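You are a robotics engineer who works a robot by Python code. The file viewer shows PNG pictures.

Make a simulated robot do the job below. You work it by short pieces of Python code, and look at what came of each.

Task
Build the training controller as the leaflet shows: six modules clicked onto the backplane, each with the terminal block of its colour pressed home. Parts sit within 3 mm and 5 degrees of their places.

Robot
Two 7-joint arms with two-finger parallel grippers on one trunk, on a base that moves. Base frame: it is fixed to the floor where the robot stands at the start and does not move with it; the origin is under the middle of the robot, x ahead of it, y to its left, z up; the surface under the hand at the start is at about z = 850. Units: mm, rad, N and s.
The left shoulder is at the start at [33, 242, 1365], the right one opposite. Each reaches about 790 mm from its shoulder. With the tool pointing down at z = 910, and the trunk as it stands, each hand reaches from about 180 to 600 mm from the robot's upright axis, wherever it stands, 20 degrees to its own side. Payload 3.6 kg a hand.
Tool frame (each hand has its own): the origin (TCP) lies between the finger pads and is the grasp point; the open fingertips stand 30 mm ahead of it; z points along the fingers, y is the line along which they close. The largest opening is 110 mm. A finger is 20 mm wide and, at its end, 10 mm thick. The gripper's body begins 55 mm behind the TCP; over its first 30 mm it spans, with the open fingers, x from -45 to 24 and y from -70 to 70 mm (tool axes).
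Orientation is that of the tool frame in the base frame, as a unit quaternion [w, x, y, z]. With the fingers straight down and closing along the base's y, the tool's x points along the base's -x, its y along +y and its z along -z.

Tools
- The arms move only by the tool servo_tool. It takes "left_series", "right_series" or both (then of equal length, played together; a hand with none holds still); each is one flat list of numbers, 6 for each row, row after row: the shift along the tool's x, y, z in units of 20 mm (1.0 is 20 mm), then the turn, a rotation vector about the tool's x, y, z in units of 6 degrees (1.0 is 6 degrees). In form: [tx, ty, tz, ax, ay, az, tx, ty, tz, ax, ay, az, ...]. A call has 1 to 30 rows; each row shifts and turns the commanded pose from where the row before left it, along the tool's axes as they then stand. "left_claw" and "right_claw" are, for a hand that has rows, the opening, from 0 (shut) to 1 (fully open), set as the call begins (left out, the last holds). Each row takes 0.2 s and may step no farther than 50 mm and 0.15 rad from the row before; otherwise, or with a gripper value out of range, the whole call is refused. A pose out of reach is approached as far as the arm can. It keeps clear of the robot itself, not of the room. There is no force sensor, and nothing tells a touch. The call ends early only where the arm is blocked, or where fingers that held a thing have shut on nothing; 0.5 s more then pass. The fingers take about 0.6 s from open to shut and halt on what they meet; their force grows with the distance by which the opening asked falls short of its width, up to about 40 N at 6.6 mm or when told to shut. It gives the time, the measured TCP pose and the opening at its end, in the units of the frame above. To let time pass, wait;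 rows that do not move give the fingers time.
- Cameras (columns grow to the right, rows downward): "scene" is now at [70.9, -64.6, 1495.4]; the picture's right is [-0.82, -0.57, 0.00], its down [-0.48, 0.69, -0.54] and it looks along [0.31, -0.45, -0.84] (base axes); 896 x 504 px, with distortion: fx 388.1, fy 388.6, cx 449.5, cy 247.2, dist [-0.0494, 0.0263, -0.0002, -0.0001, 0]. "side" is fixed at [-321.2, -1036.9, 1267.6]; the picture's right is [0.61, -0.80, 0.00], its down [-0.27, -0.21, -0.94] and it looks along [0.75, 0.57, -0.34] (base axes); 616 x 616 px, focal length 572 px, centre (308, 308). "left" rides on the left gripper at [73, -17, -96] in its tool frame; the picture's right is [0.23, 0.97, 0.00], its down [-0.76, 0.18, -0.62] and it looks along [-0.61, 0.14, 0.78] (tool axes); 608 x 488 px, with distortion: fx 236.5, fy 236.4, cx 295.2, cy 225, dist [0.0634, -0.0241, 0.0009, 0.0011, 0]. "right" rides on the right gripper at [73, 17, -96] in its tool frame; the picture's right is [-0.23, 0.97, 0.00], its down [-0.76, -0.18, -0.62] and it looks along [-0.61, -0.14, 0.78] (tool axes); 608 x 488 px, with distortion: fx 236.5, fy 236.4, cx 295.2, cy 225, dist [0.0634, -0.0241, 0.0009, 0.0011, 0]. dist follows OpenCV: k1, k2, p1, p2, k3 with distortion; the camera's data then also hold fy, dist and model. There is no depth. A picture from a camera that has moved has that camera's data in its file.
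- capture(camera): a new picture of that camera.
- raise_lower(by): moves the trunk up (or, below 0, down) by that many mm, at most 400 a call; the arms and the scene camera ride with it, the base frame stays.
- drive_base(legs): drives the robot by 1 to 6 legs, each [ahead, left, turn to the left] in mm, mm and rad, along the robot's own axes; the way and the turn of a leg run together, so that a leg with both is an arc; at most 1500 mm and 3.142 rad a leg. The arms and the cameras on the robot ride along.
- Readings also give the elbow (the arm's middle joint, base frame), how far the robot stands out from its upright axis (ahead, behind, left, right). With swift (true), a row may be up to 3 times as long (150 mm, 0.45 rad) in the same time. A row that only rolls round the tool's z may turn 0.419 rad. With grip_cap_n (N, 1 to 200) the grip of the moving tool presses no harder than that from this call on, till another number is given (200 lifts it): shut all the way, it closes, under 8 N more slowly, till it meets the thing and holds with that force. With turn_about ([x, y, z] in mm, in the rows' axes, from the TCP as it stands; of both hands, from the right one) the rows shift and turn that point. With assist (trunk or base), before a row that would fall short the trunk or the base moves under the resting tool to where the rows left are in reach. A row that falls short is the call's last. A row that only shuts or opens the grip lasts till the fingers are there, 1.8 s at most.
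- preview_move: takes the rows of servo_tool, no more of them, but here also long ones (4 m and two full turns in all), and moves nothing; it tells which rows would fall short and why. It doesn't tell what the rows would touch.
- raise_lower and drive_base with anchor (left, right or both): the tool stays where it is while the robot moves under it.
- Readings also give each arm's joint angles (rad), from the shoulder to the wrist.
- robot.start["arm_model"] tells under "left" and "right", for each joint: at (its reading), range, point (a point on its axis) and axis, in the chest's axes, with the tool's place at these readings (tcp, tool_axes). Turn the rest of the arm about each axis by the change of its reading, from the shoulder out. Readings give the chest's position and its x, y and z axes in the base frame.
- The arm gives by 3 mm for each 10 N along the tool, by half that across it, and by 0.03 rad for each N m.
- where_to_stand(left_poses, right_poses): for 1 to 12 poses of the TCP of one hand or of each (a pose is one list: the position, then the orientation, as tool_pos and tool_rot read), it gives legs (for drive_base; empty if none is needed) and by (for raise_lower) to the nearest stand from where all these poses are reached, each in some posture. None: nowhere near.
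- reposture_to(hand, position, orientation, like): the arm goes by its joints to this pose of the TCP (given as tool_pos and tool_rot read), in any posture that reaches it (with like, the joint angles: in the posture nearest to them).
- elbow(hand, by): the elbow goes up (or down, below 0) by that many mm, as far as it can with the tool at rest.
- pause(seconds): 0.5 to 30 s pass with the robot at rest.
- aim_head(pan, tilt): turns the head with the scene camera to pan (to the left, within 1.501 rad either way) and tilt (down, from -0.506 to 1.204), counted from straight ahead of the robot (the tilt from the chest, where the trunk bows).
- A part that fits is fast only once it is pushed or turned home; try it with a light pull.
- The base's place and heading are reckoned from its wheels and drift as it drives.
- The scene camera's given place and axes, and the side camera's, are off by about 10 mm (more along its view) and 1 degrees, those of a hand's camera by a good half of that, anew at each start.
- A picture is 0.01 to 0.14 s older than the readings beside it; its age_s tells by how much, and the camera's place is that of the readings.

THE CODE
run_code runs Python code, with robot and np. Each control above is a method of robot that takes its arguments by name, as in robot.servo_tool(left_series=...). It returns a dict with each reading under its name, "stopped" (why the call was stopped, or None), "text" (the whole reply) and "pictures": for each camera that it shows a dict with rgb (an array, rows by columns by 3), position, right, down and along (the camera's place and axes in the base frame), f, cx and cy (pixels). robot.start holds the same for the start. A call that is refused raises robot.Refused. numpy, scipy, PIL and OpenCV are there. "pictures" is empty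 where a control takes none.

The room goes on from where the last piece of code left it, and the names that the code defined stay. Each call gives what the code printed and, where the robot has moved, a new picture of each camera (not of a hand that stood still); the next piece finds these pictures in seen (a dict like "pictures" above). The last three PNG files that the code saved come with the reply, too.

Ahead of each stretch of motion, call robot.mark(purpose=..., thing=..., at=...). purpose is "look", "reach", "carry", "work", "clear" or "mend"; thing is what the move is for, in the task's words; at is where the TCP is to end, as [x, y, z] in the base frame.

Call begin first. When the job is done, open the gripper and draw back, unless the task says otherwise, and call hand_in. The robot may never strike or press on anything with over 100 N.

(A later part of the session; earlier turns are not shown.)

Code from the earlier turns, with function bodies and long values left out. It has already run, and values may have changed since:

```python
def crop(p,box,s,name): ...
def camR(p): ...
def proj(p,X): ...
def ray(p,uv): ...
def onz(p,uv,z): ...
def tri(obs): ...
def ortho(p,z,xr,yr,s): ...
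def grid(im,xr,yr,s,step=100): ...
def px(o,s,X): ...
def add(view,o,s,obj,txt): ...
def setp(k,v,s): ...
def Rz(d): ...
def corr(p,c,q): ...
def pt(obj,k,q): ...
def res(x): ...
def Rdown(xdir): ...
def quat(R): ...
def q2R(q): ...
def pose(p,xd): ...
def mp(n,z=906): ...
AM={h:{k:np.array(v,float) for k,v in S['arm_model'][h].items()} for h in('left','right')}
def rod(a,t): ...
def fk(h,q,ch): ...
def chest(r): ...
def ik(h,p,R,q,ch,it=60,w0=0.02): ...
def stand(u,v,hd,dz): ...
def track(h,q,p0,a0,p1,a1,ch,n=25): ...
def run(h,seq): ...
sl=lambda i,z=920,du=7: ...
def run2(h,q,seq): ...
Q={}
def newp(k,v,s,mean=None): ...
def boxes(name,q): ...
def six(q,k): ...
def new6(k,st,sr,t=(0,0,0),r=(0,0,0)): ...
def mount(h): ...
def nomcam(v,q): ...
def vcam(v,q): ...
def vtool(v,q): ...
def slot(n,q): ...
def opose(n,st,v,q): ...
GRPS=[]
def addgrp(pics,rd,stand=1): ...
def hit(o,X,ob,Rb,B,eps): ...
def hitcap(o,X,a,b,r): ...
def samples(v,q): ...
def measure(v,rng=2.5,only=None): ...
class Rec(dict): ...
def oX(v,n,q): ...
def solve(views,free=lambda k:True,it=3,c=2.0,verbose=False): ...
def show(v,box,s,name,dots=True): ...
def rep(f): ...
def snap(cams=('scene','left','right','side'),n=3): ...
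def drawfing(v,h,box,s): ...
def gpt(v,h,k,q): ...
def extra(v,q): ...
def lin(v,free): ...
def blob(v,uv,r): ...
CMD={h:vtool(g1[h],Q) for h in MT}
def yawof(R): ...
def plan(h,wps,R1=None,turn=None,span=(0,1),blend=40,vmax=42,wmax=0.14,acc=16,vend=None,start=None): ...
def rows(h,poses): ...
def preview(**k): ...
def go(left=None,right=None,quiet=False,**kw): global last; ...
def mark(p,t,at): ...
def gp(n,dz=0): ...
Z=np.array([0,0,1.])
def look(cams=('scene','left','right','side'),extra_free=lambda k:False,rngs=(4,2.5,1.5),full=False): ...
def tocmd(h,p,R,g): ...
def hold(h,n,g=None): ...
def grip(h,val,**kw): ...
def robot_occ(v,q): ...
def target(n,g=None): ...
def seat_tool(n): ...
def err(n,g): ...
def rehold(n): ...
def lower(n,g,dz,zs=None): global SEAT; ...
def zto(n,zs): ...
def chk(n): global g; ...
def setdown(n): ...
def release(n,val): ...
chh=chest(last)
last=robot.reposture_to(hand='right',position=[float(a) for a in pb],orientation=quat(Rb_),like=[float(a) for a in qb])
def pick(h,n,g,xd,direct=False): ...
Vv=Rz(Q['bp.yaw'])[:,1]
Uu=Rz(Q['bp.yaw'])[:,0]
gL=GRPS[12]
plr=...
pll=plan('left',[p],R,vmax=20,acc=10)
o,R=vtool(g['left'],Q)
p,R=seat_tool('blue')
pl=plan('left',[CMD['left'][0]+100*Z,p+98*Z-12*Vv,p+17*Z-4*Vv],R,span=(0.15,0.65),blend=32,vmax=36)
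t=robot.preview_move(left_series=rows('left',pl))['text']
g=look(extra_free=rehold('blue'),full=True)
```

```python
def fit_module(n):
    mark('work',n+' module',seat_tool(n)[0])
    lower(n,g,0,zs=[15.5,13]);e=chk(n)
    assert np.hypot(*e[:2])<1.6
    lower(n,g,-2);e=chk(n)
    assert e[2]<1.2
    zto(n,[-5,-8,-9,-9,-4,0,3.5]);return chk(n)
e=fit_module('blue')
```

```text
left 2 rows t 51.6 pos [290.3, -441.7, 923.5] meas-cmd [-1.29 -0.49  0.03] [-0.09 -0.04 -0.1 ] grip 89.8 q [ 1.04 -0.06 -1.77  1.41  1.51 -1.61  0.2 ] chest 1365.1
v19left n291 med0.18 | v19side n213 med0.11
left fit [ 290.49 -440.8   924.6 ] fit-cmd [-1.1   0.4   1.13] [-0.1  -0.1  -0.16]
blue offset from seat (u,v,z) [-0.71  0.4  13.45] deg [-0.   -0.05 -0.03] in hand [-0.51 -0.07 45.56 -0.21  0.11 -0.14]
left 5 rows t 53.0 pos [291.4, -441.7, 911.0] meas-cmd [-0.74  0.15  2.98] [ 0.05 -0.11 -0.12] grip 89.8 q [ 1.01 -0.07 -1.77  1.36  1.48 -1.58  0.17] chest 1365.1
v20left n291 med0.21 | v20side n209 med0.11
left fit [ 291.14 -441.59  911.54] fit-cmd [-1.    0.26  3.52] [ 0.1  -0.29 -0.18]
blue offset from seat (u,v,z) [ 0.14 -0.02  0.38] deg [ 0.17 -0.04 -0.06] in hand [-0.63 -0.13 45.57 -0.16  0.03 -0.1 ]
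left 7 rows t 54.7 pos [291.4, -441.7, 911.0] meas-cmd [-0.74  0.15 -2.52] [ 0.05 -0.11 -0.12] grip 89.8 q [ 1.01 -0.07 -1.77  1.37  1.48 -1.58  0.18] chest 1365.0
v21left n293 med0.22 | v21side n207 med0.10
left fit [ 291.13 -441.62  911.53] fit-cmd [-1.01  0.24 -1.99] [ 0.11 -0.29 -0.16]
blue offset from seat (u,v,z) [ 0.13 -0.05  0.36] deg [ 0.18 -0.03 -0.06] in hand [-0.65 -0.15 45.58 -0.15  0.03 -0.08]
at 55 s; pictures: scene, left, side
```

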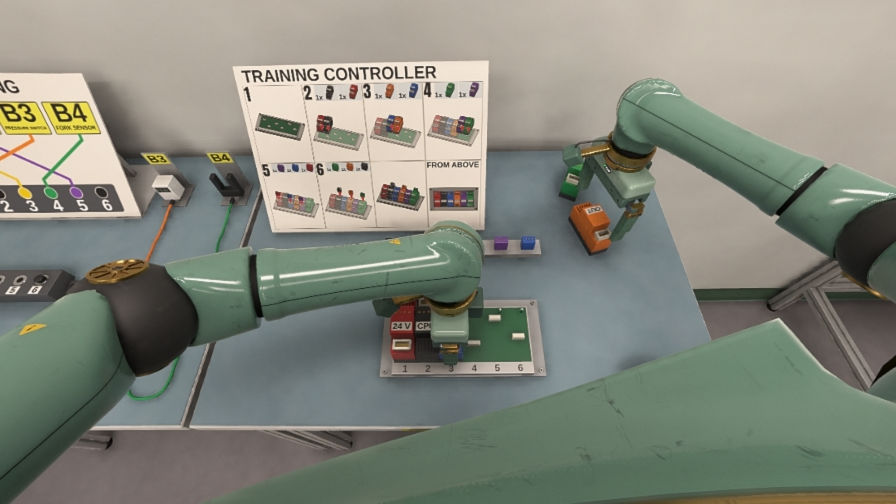

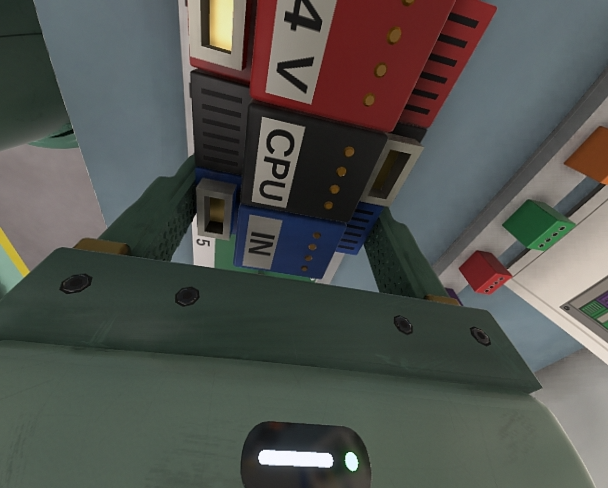

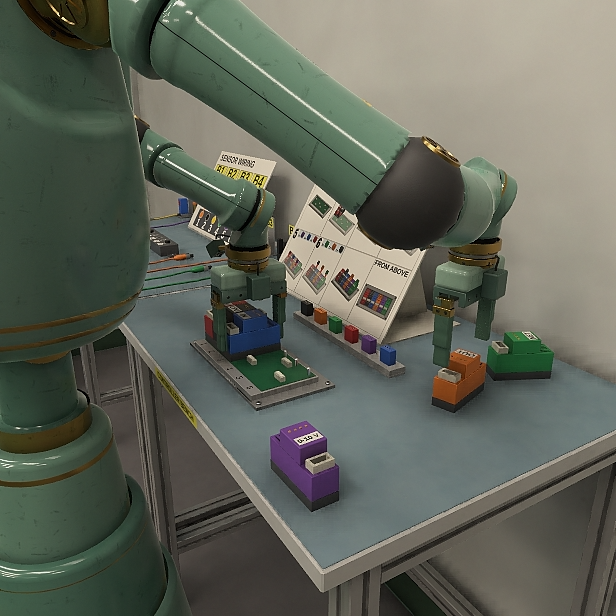

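```python
B=Rz(Q['bp.yaw'])
mark('clear','blue module',B@[490,-20,1085])
release('blue',1.0)
pll=plan('left',[CMD['left'][0]+85*Z,B@[490,-20,1085]],Rdown(Q['bp.yaw']+180),span=(0.2,1),blend=30)
p,R=tocmd('right',gp('orange'),Rdown(Q['orange.yaw']-90),GRPS[18])
plr=plan('right',[p],R,vmax=20,acc=10)
t=robot.preview_move(left_series=rows('left',pll))['text'];print(len(pll),t);assert 'every row' in t
go(left=pll,right=[CMD['right']]*(len(pll)-len(plr))+plr)
mark('reach','orange module',gp('orange'))
g=pick('right','orange',g,None,direct=True)
p,R=seat_tool('orange');print(yawof(R))
pl=plan('right',[CMD['right'][0]+80*Z,p+48*Z-50*Vv,p+17*Z-4*Vv],R,turn=1,span=(0.16,0.8),blend=35)
t=robot.preview_move(right_series=rows('right',pl))['text'];print(len(pl),t)
for a,b in pl: print(a@B,round(yawof(b)))
```

```text
blue offset from seat (u,v,z) [ 0.13 -0.05  0.36] deg [ 0.18 -0.03 -0.06] in hand [-0.65 -0.15 45.58 -0.15  0.03 -0.08]
left 2 rows t 55.7 pos [290.6, -441.3, 910.1] meas-cmd [-1.54  0.55 -0.42] [ 0.05 -0.11 -0.12] grip 109.4 q [ 1.01 -0.07 -1.77  1.36  1.48 -1.58  0.17] chest 1364.6
17 every row is in reach
left 17 rows t 59.5 pos [447.0, -199.0, 1084.8] meas-cmd [-1.6  -0.87 -0.2 ] [-0.14  0.49 -0.18] grip 109.4 q [ 1.45  0.67 -1.65  1.75  1.95 -1.7   1.32] chest 1364.2
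right 17 rows t 59.5 pos [383.8, -763.0, 896.6] meas-cmd [0.02 0.91 0.15] [-0.17  0.12  0.2 ] grip 109.6 q [ 0.49  0.77 -0.67  1.32  1.38 -1.64  2.32] chest 1364.2
right 1 rows t 60.5 pos [384.2, -763.3, 896.6] meas-cmd [0.42 0.61 0.15] [-0.24  0.37  0.28] grip 89.6 q [ 0.5   0.77 -0.68  1.32  1.38 -1.64  2.32] chest 1364.2
v22right n159 med0.28
right fit [ 383.34 -763.1   895.82] fit-cmd [-0.44  0.81 -0.64] [-0.09  0.36  0.25]
h_orange.t0 -0.15±0.08; h_orange.r0 0.10±0.09; h_orange.t1 -0.00±0.09; h_orange.r1 0.21±0.12; h_orange.t2 46.08±0.09; h_orange.r2 -0.01±0.10
-111.49769250848311
27 every row is in reach
[ 636.96 -570.2   905.87] 85
[ 636.96 -570.2   931.18] 85
[ 633.68 -567.33  961.52] 88
[ 627.31 -561.77  970.15] 96
[ 618.64 -554.19  973.95] 104
[ 609.45 -546.16  974.19] 112
[ 600.26 -538.13  973.44] 120
[ 591.06 -530.1   972.69] 128
[ 581.87 -522.08  971.93] 136
[ 572.68 -514.05  971.18] 144
[ 563.49 -506.02  970.43] 152
[ 554.3  -497.99  969.67] 160
[ 545.11 -489.96  968.92] 168
[ 535.91 -481.93  968.16] 176
[ 526.72 -473.9   967.41] -176
[ 517.53 -465.87  966.66] -168
[ 508.34 -457.84  965.9 ] -160
[ 499.15 -449.82  965.15] -152
[ 489.96 -441.79  964.39] -144
[ 480.76 -433.76  963.64] -136
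[ 471.57 -425.73  962.89] -128
[ 462.38 -417.7   962.13] -120
[ 453.42 -409.59  961.2 ] -112
[ 435.5  -384.31  953.25] -111
[ 432.37 -363.18  940.6 ] -111
[ 432.38 -350.39  931.97] -111
[ 432.38 -345.48  928.67] -111
at 61 s; pictures: scene, right, left, side
```

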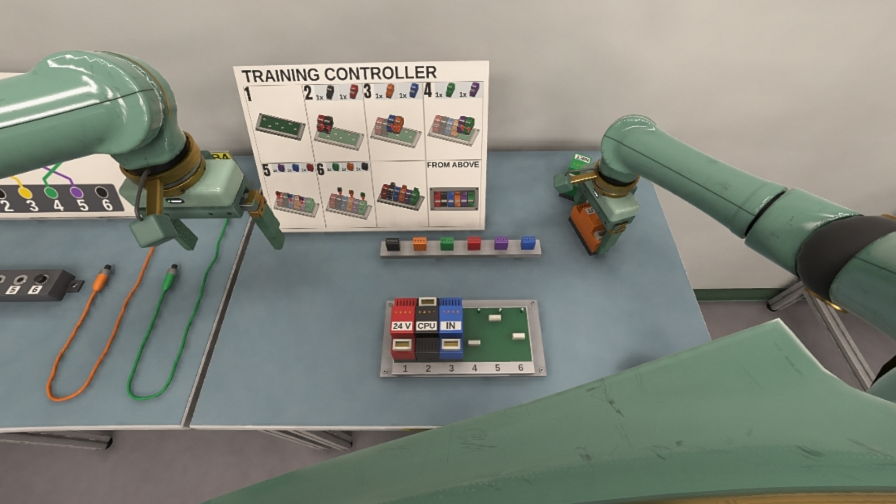

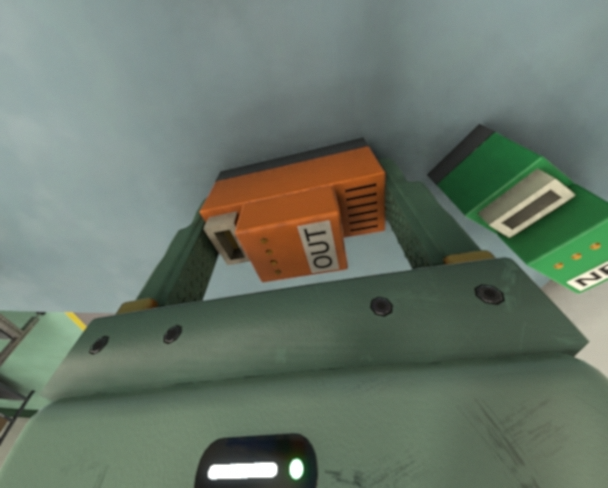

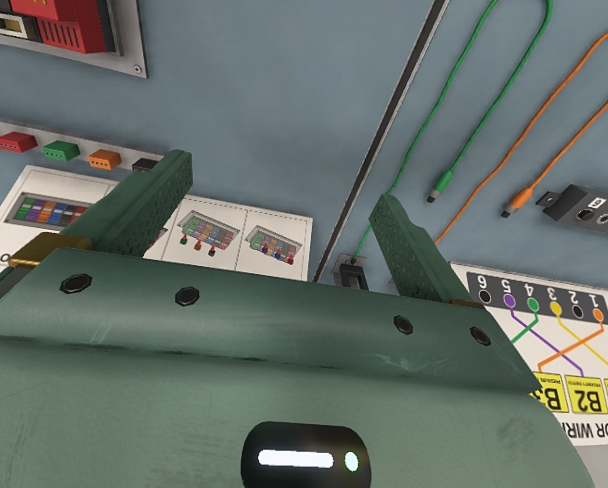

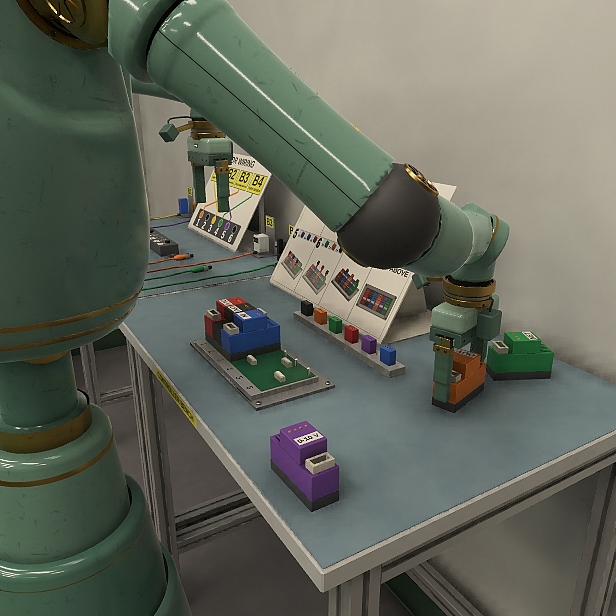

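```python
mark('carry','orange module',p)
go(right=pl)
g=look(extra_free=rehold('orange'),full=True);e=err('orange',g);rep(lambda k:k.startswith(('s_','pitch')))
show(g['right'],(100,0,500,330),3,'a.png')
```

```text
right 27 rows t 66.4 pos [276.9, -479.0, 929.1] meas-cmd [1.16 0.87 0.43] [-0.07 -0.04  0.05] grip 89.6 q [ 0.46  0.53 -1.1   1.96  1.31 -2.05  0.54] chest 1364.6
v23scene n74 med0.10 | v23left n89 med0.13 | v23right n181 med0.27 | v23side n179 med0.11
left fit [ 447.68 -198.52 1084.46] fit-cmd [-0.93 -0.39 -0.54] [-0.06  0.5  -0.2 ]
right fit [ 274.59 -478.62  928.14] fit-cmd [-1.16  1.25 -0.53] [-0.03 -0.17  0.24]
orange offset from seat (u,v,z) [-1.65 -3.64 16.55] deg [-0.64 -0.07  0.09] in hand [ 0.22  0.16 45.99 -0.01  0.88  0.14]
pitch 36.43±0.04; s_red.t0 0.10±0.05; s_red.r0 0.56±0.06; s_red.t1 -0.16±0.10; s_red.r1 0.06±0.03; s_red.t2 0.48±0.07; s_red.r2 0.07±0.03; s_black.t0 0.02±0.05; s_black.r0 -0.24±0.08; s_black.t1 -0.66±0.10; s_black.r1 0.15±0.04; s_black.t2 0.67±0.07; s_black.r2 0.61±0.03; s_blue.t0 -0.25±0.31; s_blue.r0 0.01±0.67; s_blue.t1 0.01±0.90; s_blue.r1 0.07±0.30; s_blue.t2 0.68±0.35; s_blue.r2 0.15±0.67
at 66 s; pictures: scene, right, side, a.png
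```

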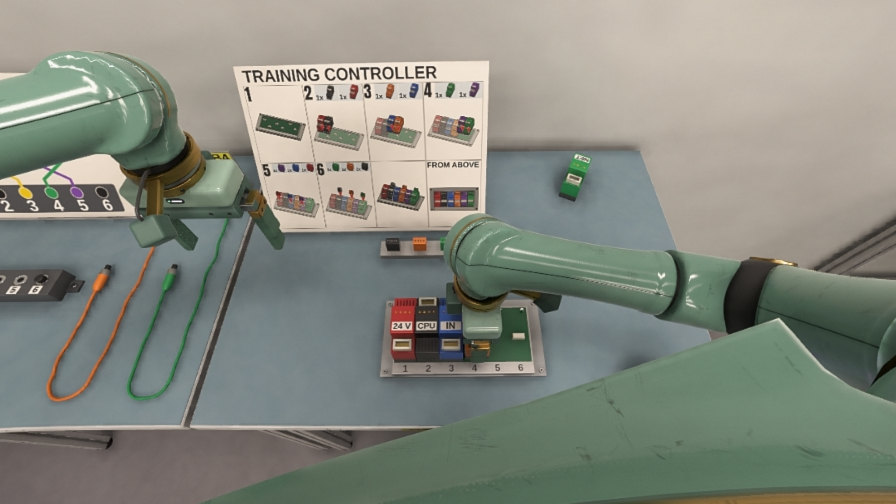

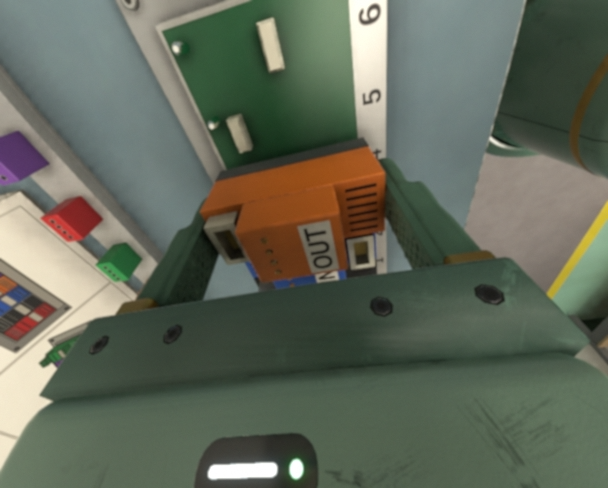

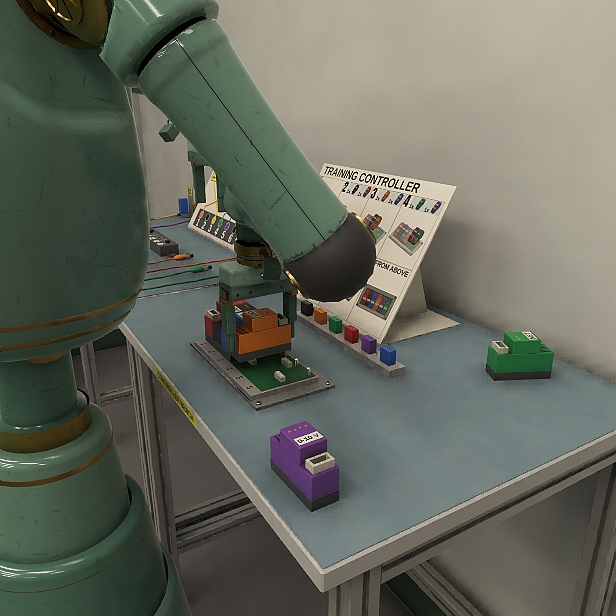

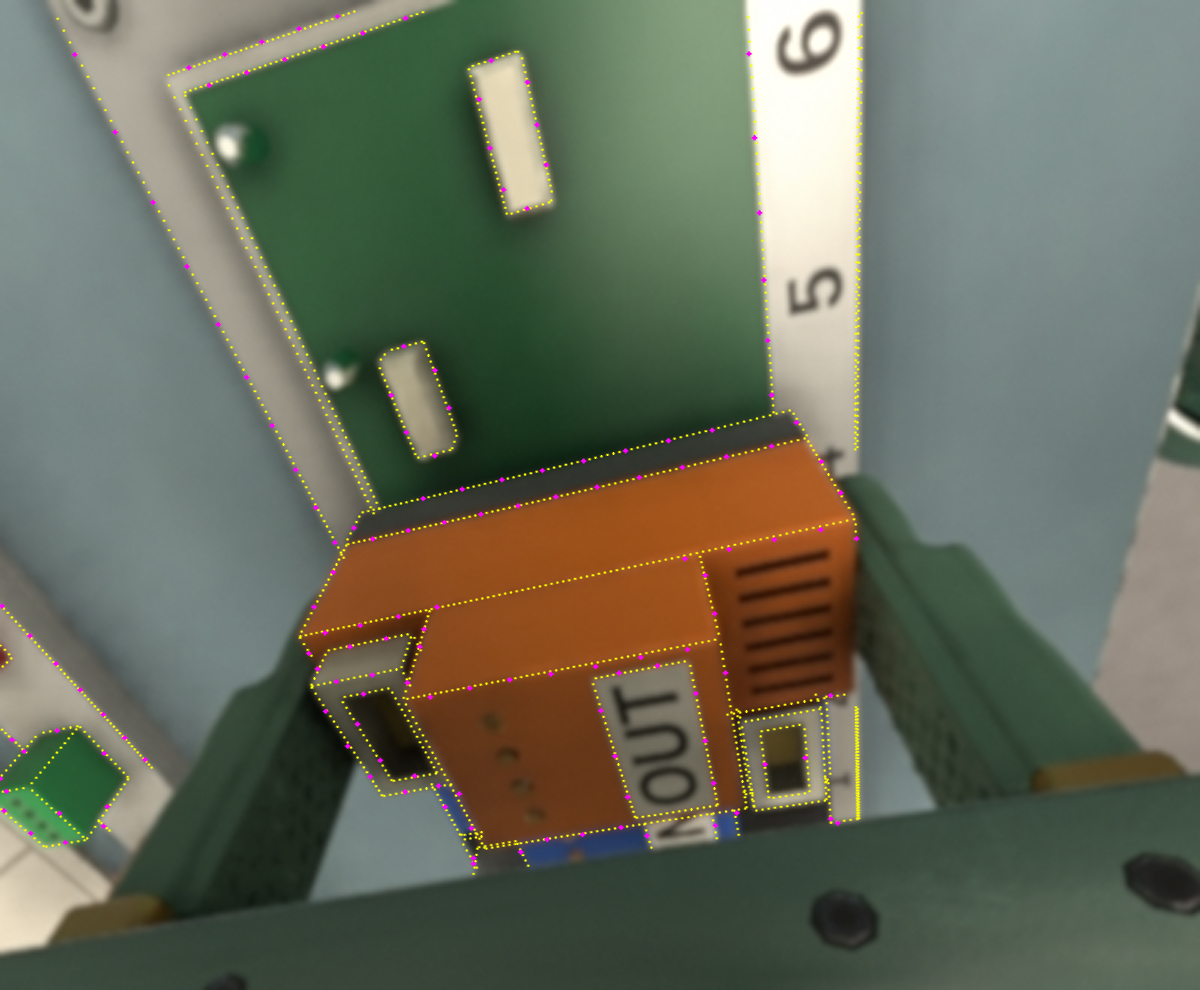

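```python
e=fit_module('orange')
p,R=SEAT
for xd in (Q['purple.yaw']+90,):
    pl=plan('right',[p+68*Z,gp('purple',66),gp('purple',0)],Rdown(xd),span=(0.12,0.78),blend=22)
    print(xd,len(pl));preview(right=pl)
    for a,b in pl: print(a@B,round(yawof(b)))
```

```text
right 2 rows t 67.1 pos [276.8, -475.5, 924.5] meas-cmd [-1.67  2.08 -0.61] [-0.24 -0.12  0.24] grip 89.6 q [ 0.46  0.52 -1.1   1.95  1.29 -2.03  0.52] chest 1364.6
v24right n184 med0.19 | v24side n176 med0.11
right fit [ 277.4  -476.05  925.32] fit-cmd [-1.08  1.53  0.21] [-0.16 -0.02  0.33]
orange offset from seat (u,v,z) [-0.18  0.04 14.09] deg [-0.09  0.14  0.09] in hand [ 0.32  0.24 45.63 -0.06  0.79  0.13]
right 6 rows t 68.7 pos [276.7, -476.0, 912.3] meas-cmd [-1.79  1.71  3.28] [-0.33  0.14  0.33] grip 89.6 q [ 0.45  0.52 -1.1   1.91  1.25 -1.98  0.48] chest 1366.7
v25right n179 med0.22 | v25side n173 med0.10
right fit [ 277.16 -476.54  912.43] fit-cmd [-1.33  1.17  3.41] [-0.22  0.14  0.4 ]
orange offset from seat (u,v,z) [-0.21 -0.65  1.13] deg [-0.29  0.13  0.16] in hand [ 0.44  0.25 45.71 -0.06  0.95  0.04]
right 7 rows t 70.3 pos [276.7, -476.0, 912.3] meas-cmd [-1.79  1.71 -2.22] [-0.17  0.11  0.23] grip 89.6 q [ 0.45  0.52 -1.1   1.92  1.25 -1.98  0.48] chest 1364.7
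v26right n182 med0.22 | v26side n170 med0.11
right fit [ 277.13 -476.56  912.32] fit-cmd [-1.36  1.15 -2.2 ] [-0.14  0.13  0.4 ]
orange offset from seat (u,v,z) [-0.29 -0.7   1.04] deg [-0.32  0.18  0.19] in hand [ 0.53  0.28 45.69 -0.09  1.07  0.01]
-20.2649296125295 19
every row is in reach
[ 434.15 -342.46  923.11] -112
[ 434.15 -342.46  946.02] -112
[ 432.51 -347.53  973.02] -108
[ 425.96 -367.82  977.47] -100
[ 419.06 -389.19  976.17] -93
[ 412.16 -410.55  974.86] -85
[ 405.26 -431.92  973.56] -78
[ 398.36 -453.29  972.25] -70
[ 391.46 -474.66  970.95] -62
[ 384.56 -496.03  969.64] -55
[ 377.65 -517.4   968.34] -47
[ 370.75 -538.77  967.03] -40
[ 363.85 -560.14  965.73] -32
[ 356.95 -581.51  964.42] -24
[ 348.01 -609.22  962.05] -20
[ 343.38 -623.53  937.85] -20
[ 343.38 -623.53  915.25] -20
[ 343.38 -623.53  901.27] -20
[ 343.38 -623.53  895.86] -20
at 70 s; pictures: scene, right, side
```

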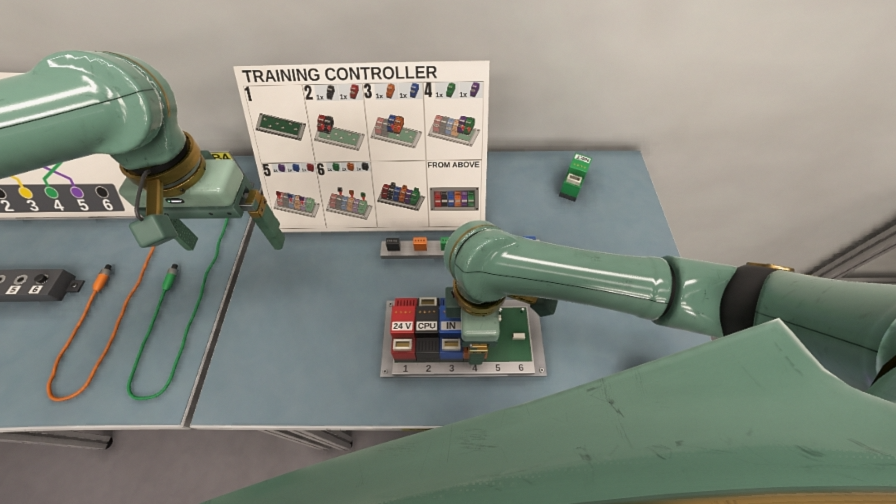

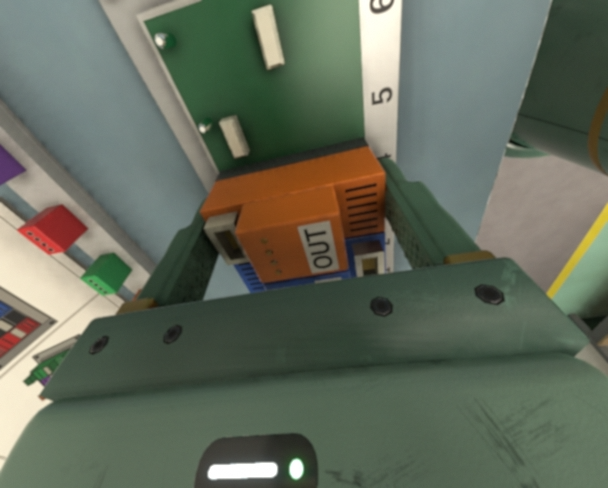

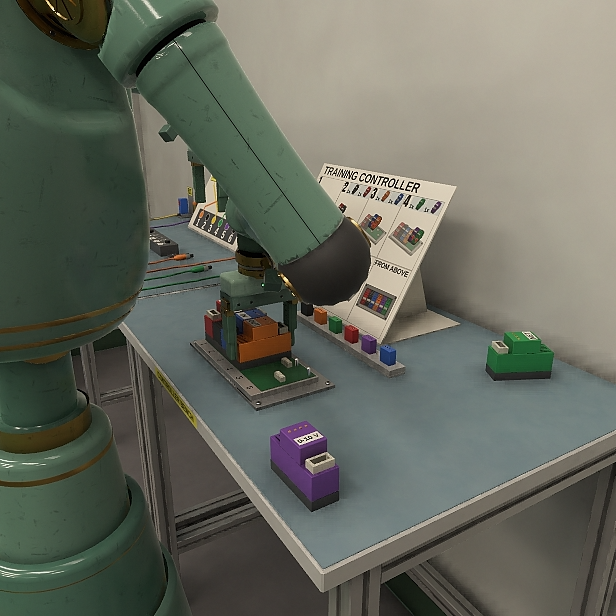

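```python
g=look(extra_free=rehold('orange'),full=True);e=err('orange',g);rep(lambda k:k.startswith(('s_','pitch','gh')))
show(g['right'],(130,0,450,300),4,'a.png');show(g['side'],(190,300,320,400),10,'b.png',False);show(g['side'],(190,300,320,400),10,'c.png')
```

```text
v27scene n74 med0.11 | v27left n89 med0.14 | v27right n182 med0.22 | v27side n169 med0.11
left fit [ 447.73 -198.14 1084.02] fit-cmd [-0.87 -0.02 -0.98] [-0.1   0.46 -0.18]
right fit [ 277.14 -476.37  911.99] fit-cmd [-1.35  1.34 -2.53] [-0.2   0.09  0.36]
orange offset from seat (u,v,z) [-0.33 -0.66  0.92] deg [-0.35  0.13  0.15] in hand [ 0.57  0.29 45.64 -0.1   1.06 -0.  ]
gh 15.69±0.07; pitch 36.39±0.03; s_red.t0 0.12±0.05; s_red.r0 0.53±0.06; s_red.t1 -0.09±0.09; s_red.r1 0.04±0.03; s_red.t2 0.53±0.07; s_red.r2 0.06±0.03; s_black.t0 -0.00±0.05; s_black.r0 -0.18±0.07; s_black.t1 -0.55±0.09; s_black.r1 0.16±0.04; s_black.t2 0.73±0.07; s_black.r2 0.59±0.03; s_blue.t0 -0.06±0.13; s_blue.r0 0.53±0.45; s_blue.t1 0.68±0.53; s_blue.r1 -0.11±0.15; s_blue.t2 0.21±0.14; s_blue.r2 -0.28±0.33
at 70 s; pictures: a.png, b.png, c.png
```

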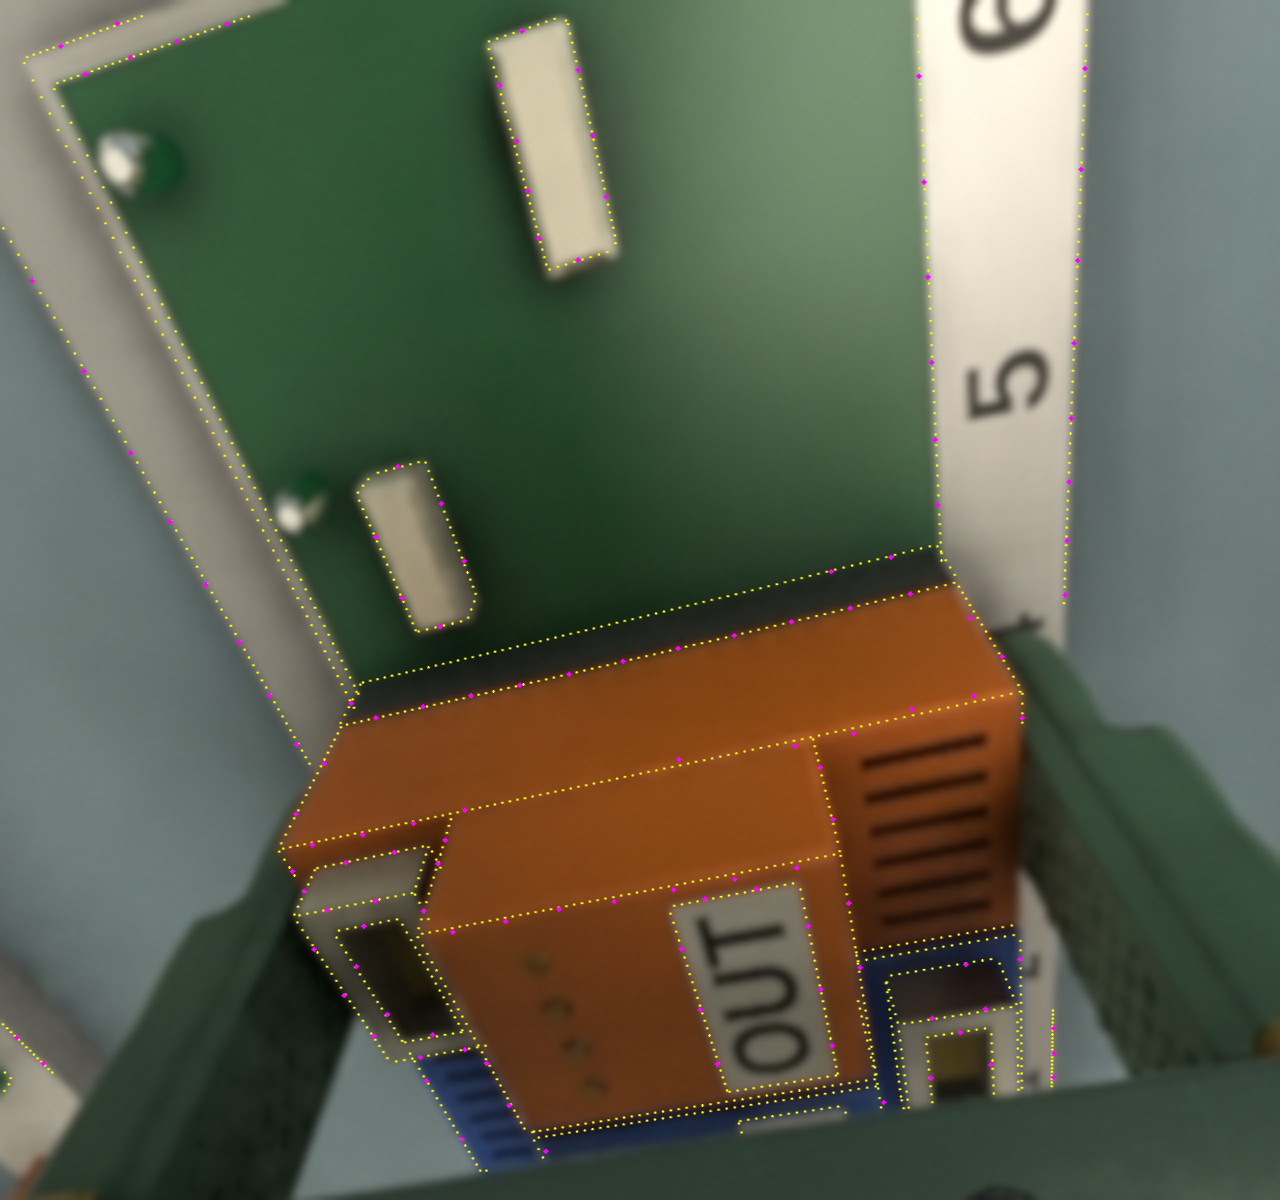

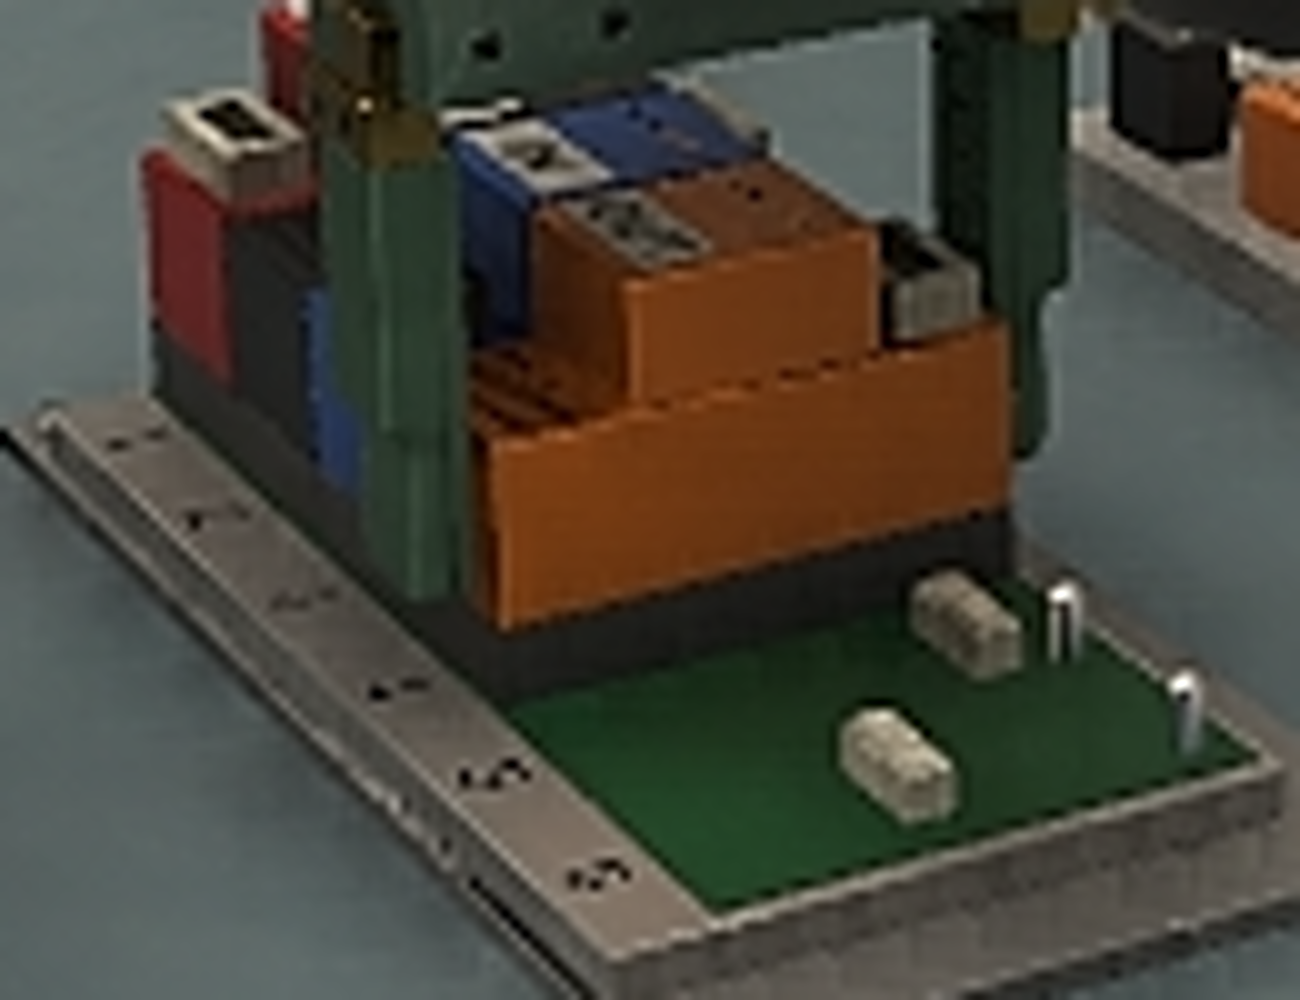

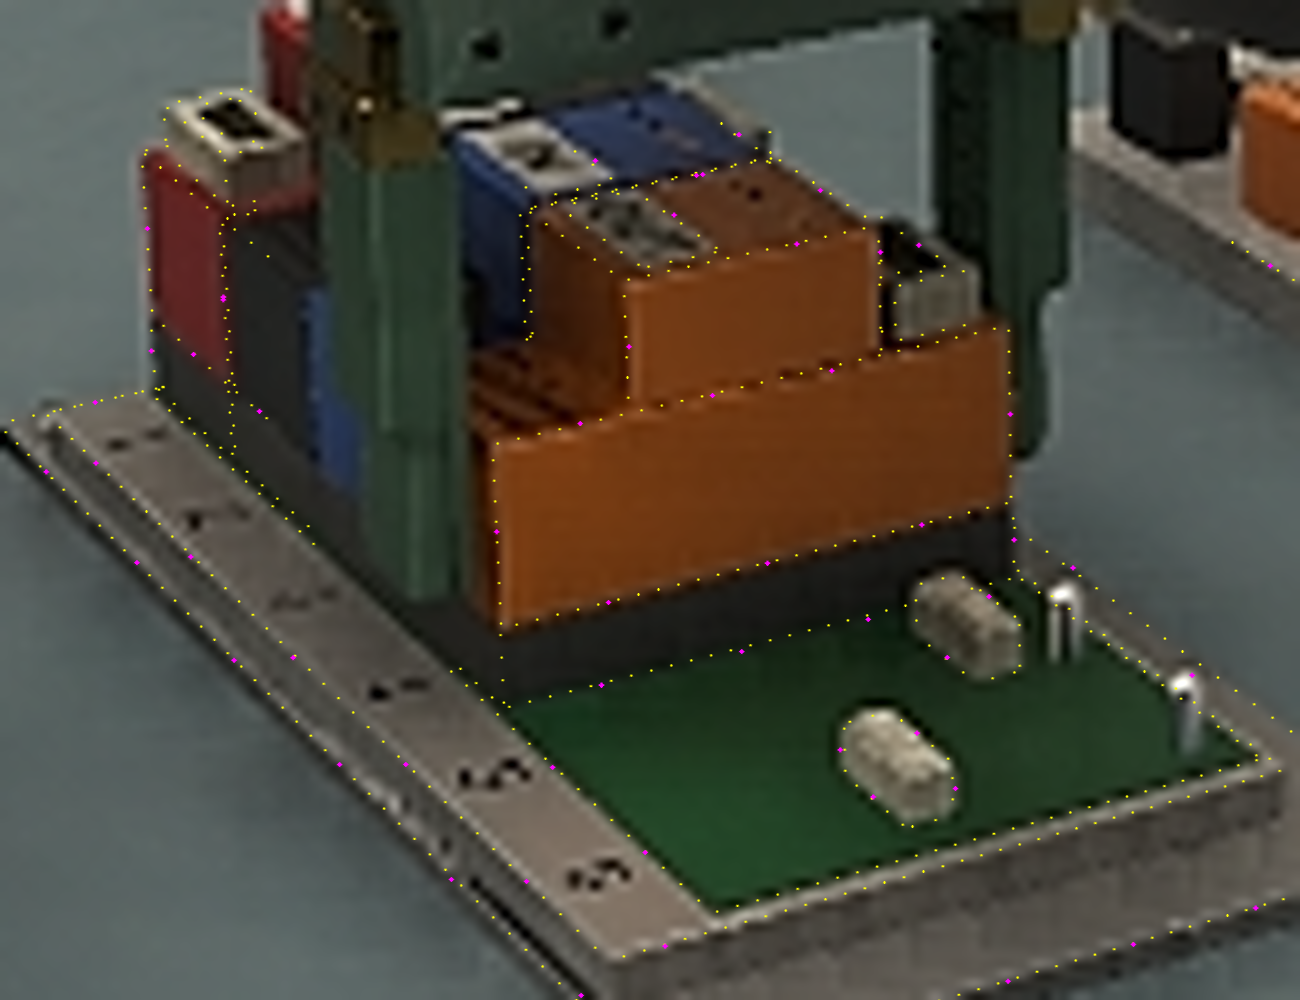

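```python
mark('clear','orange module',SEAT[0]+68*Z)
release('orange',1.0)
pl=plan('right',[SEAT[0]+72*Z,gp('purple',68),gp('purple',52)],Rdown(Q['purple.yaw']+90),span=(0.17,0.93),blend=22)
t=robot.preview_move(right_series=rows('right',pl))['text'];print(len(pl),t);assert 'every row' in t
mark('reach','purple module',gp('purple'))
go(right=pl)
g=look(extra_free=lambda k:k.startswith('s_'),full=True);rep(lambda k:k.startswith(('s_','purple')))
o,R=vtool(g['right'],Q);print((gp('purple')-o)@R)
```

```text
orange offset from seat (u,v,z) [-0.33 -0.66  0.92] deg [-0.35  0.13  0.15] in hand [ 0.57  0.29 45.64 -0.1   1.06 -0.  ]
right 2 rows t 71.1 pos [279.4, -475.8, 913.1] meas-cmd [0.91 1.91 1.58] [-0.17  0.11  0.23] grip 109.7 q [ 0.45  0.52 -1.1   1.91  1.25 -1.97  0.47] chest 1364.9
17 every row is in reach
right 17 rows t 74.9 pos [91.3, -703.8, 947.7] meas-cmd [ 0.32  2.06 -0.03] [-0.11  0.02  0.13] grip 109.7 q [-0.    1.56 -1.1   2.39  0.84 -1.06 -1.4 ] chest 1364.6
v28scene n124 med0.12 | v28left n98 med0.12 | v28right n88 med0.21 | v28side n115 med0.12
left fit [ 447.51 -198.6  1083.97] fit-cmd [-1.09 -0.48 -1.03] [-0.11  0.44 -0.2 ]
right fit [  90.02 -703.62  948.  ] fit-cmd [-0.96  2.23  0.26] [0.01 0.02 0.18]
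purple.x 90.98±0.20; purple.y -705.79±0.20; purple.yaw -110.29±0.04; s_red.t0 0.16±0.04; s_red.r0 0.52±0.06; s_red.t1 -0.08±0.09; s_red.r1 0.03±0.03; s_red.t2 0.54±0.07; s_red.r2 0.06±0.03; s_black.t0 0.02±0.05; s_black.r0 -0.11±0.07; s_black.t1 -0.44±0.09; s_black.r1 0.16±0.04; s_black.t2 0.74±0.07; s_black.r2 0.55±0.03; s_blue.t0 -0.07±0.12; s_blue.r0 0.45±0.42; s_blue.t1 0.47±0.48; s_blue.r1 -0.01±0.13; s_blue.t2 0.26±0.13; s_blue.r2 -0.32±0.32; s_orange.t0 -0.04±0.54; s_orange.r0 -0.16±0.56; s_orange.t1 -0.30±0.56; s_orange.r1 0.22±0.50; s_orange.t2 0.71±0.62; s_orange.r2 -0.06±0.47
[ 1.67  1.71 52.28]
at 75 s; pictures: scene, right, side
```

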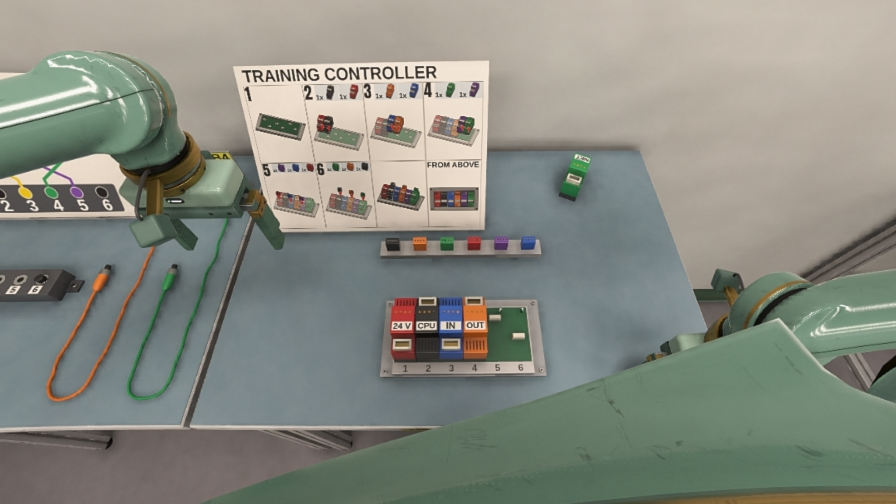

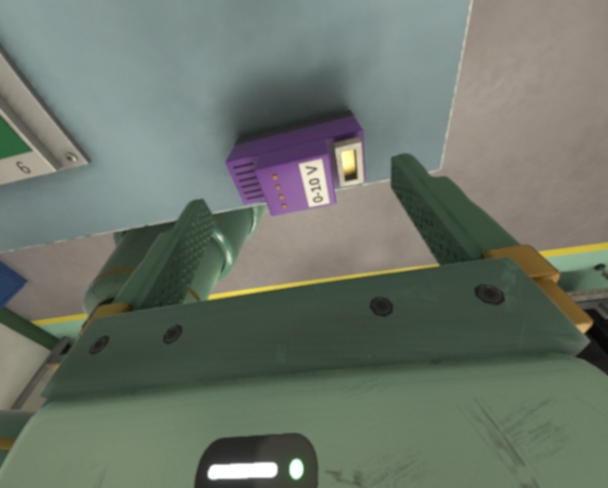

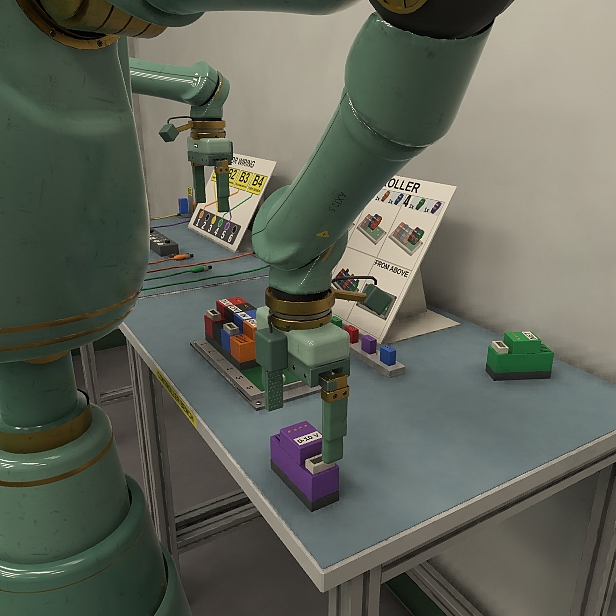

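```python
g=pick('right','purple',g,Q['purple.yaw']+90)
p,R=seat_tool('purple');print(yawof(R))
pl=plan('right',[CMD['right'][0]+55*Z,p+42*Z-55*Vv,p+17*Z-4.5*Vv],R,turn=-1,span=(0.1,0.76),blend=35)
t=robot.preview_move(right_series=rows('right',pl))['text'];print(len(pl),t);assert 'every row' in t
mark('carry','purple module',p)
go(right=pl)
g=look(extra_free=rehold('purple'),full=True);e=err('purple',g)
show(g['right'],(100,0,500,330),3,'a.png')
```

```text
right 5 rows t 76.1 pos [90.4, -706.9, 895.4] meas-cmd [-1.55  1.13 -0.05] [-0.1   0.04  0.32] grip 109.7 q [-0.02  1.42 -1.13  2.21  0.78 -1.02 -1.45] chest 1364.6
right 1 rows t 77.1 pos [90.3, -706.9, 895.3] meas-cmd [-1.65  1.13 -0.15] [-0.1   0.04 -0.16] grip 89.5 q [-0.02  1.42 -1.12  2.21  0.78 -1.02 -1.45] chest 1364.3
v29right n77 med0.11
right fit [  91.14 -706.05  895.81] fit-cmd [-0.8   1.98  0.36] [-0.03  0.03 -0.13]
h_purple.t0 -0.38±0.12; h_purple.r0 0.06±0.10; h_purple.t1 0.01±0.10; h_purple.r1 0.27±0.13; h_purple.t2 46.25±0.10; h_purple.r2 -0.02±0.11
-111.48056462726909
18 every row is in reach
right 18 rows t 81.2 pos [261.9, -512.1, 930.1] meas-cmd [-0.36  2.31  1.49] [-0.02  0.08  0.39] grip 89.5 q [ 0.39  0.63 -1.02  2.04  1.3  -2.02  0.47] chest 1364.3
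v30scene n87 med0.12 | v30left n90 med0.14 | v30right n185 med0.21 | v30side n141 med0.11
left fit [ 447.65 -198.52 1083.88] fit-cmd [-0.95 -0.39 -1.12] [-0.12  0.43 -0.21]
right fit [ 261.58 -512.19  929.5 ] fit-cmd [-0.68  2.22  0.89] [0.05 0.1  0.36]
purple offset from seat (u,v,z) [-1.54 -2.86 18.11] deg [0.03 0.1  0.16] in hand [-0.21  0.   46.03  0.08  0.25  0.18]
at 81 s; pictures: scene, right, side, a.png
```

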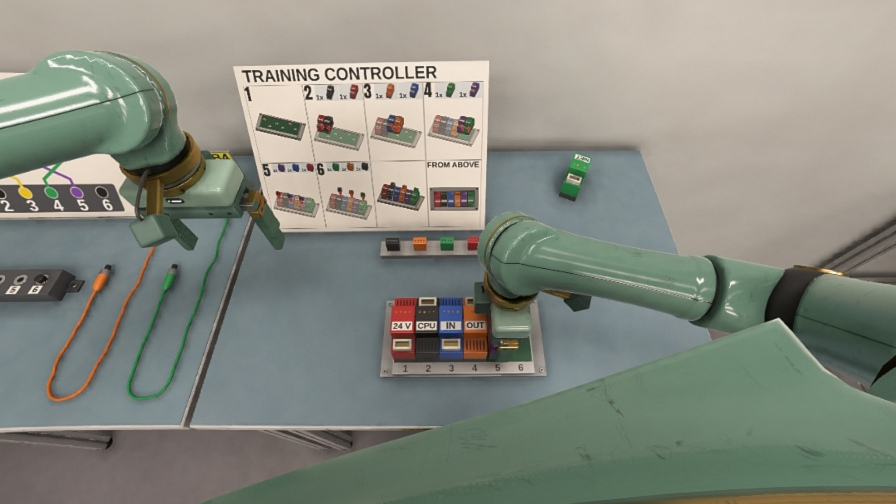

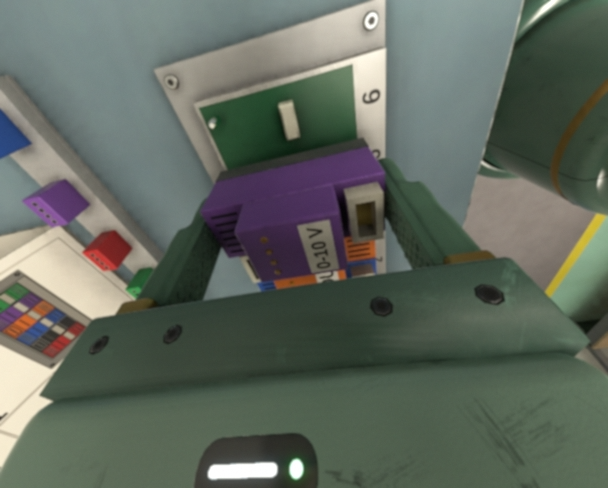

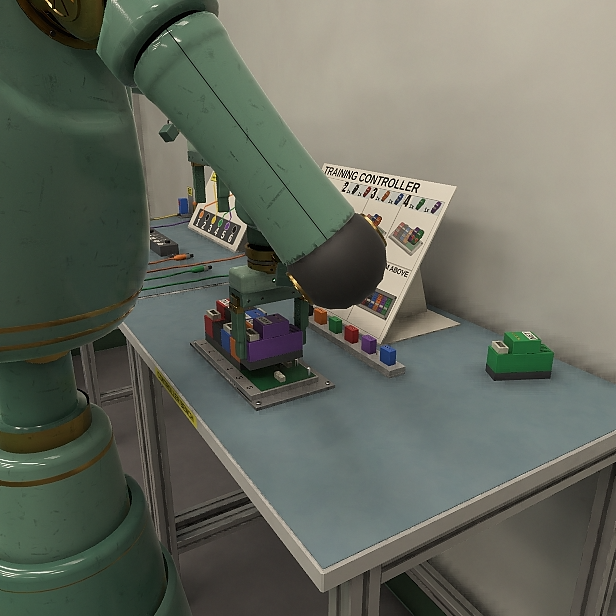

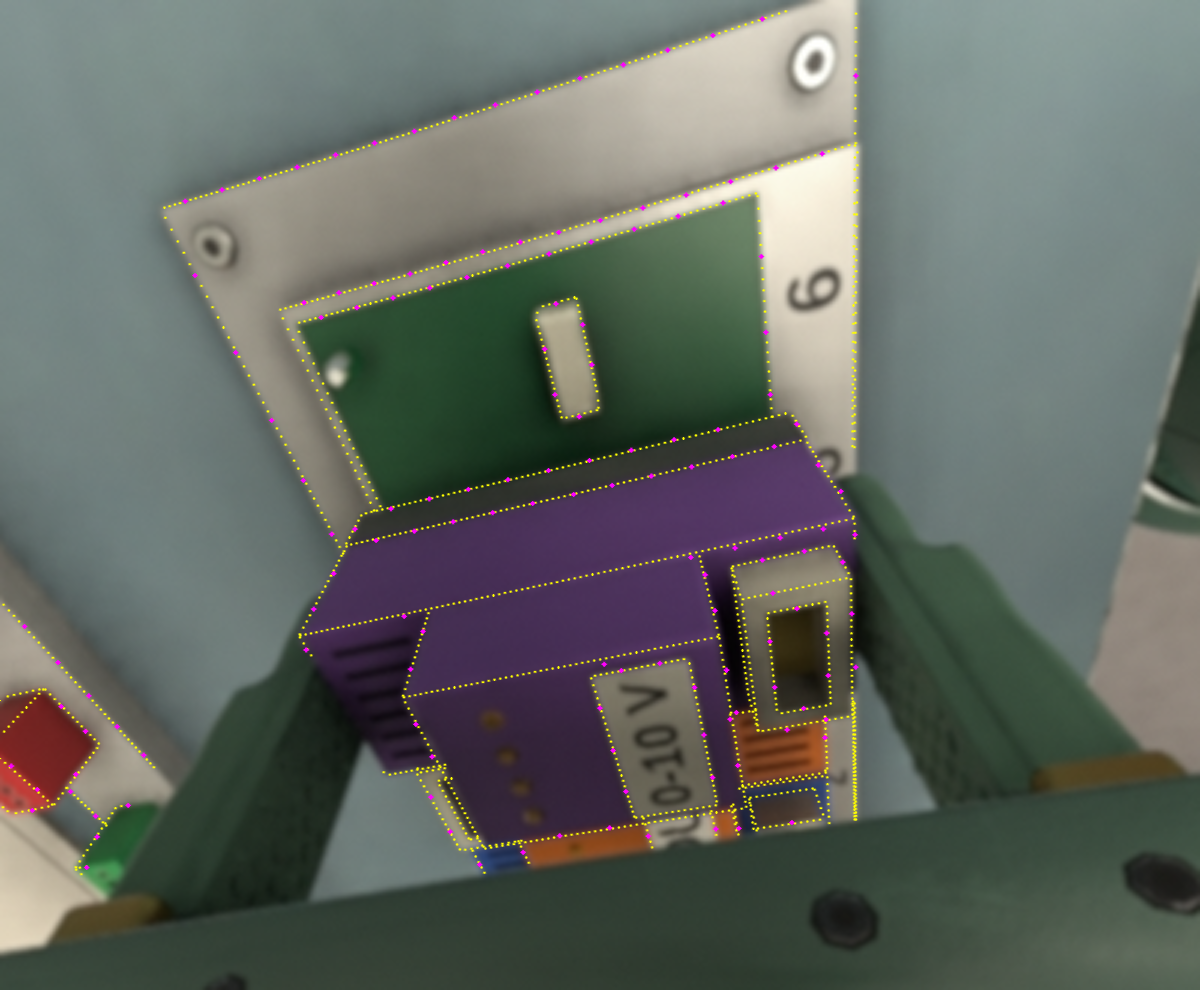

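```python
e=fit_module('purple')
for xd,tn in ((Q['green.yaw']-90,1),(Q['green.yaw']-90,-1),(Q['green.yaw']+90,-1)):
    pl=plan('right',[SEAT[0]+75*Z,gp('green',75),gp('green',0)],Rdown(xd),turn=tn,span=(0.12,0.78),blend=22,vmax=60,wmax=0.25)
    print(xd,tn,len(pl));preview(right=pl)
chh=chest(last)
for dz in (-80,-100,-120,-140,-160):
    c2=(chh[0]+dz*Z,chh[1]);sh=c2[1]@AM['right']['point'][1]+c2[0]
    print(dz,sh@B,[round(np.linalg.norm(x+190*Z-sh)) for x in (gp('green'),slot('green',Q)[0]+90*Z,slot('purple',Q)[0]-37*Uu+135*Z)])
print(np.array([*last['robot x, y, heading'][:2],0])@B)
```

```text
right 2 rows t 82.0 pos [264.4, -509.7, 923.1] meas-cmd [-0.27  2.55 -0.4 ] [0.2  0.12 0.04] grip 89.5 q [ 0.39  0.61 -1.03  2.01  1.29 -2.01  0.46] chest 1364.3
v31right n190 med0.20 | v31side n139 med0.10
right fit [ 264.06 -509.8   924.2 ] fit-cmd [-0.62  2.45  0.7 ] [0.2  0.11 0.06]
purple offset from seat (u,v,z) [ 0.04  0.32 12.88] deg [ 0.14 -0.07 -0.33] in hand [-0.18 -0.11 45.96  0.22  0.25  0.21]
right 5 rows t 83.2 pos [264.2, -510.6, 912.7] meas-cmd [-0.41  1.85  4.09] [-0.04 -0.09  0.12] grip 89.5 q [ 0.38  0.61 -1.03  1.98  1.24 -1.97  0.42] chest 1364.5
v32right n182 med0.22 | v32side n126 med0.11
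right fit [ 264.04 -509.96  912.4 ] fit-cmd [-0.57  2.49  3.79] [0.07 0.07 0.22]
purple offset from seat (u,v,z) [ 0.03 -0.04  1.4 ] deg [ 0.01 -0.04  0.22] in hand [-0.18 -0.05 45.64  0.17  0.13  0.15]
Traceback (most recent call last):
  File "code39", line 2, in <module>
    e=fit_module('purple')
  File "code32", line 7, in fit_module
    assert e[2]<1.2
           ^^^^^^^^
AssertionError
at 83 s; pictures: scene, right, side
```

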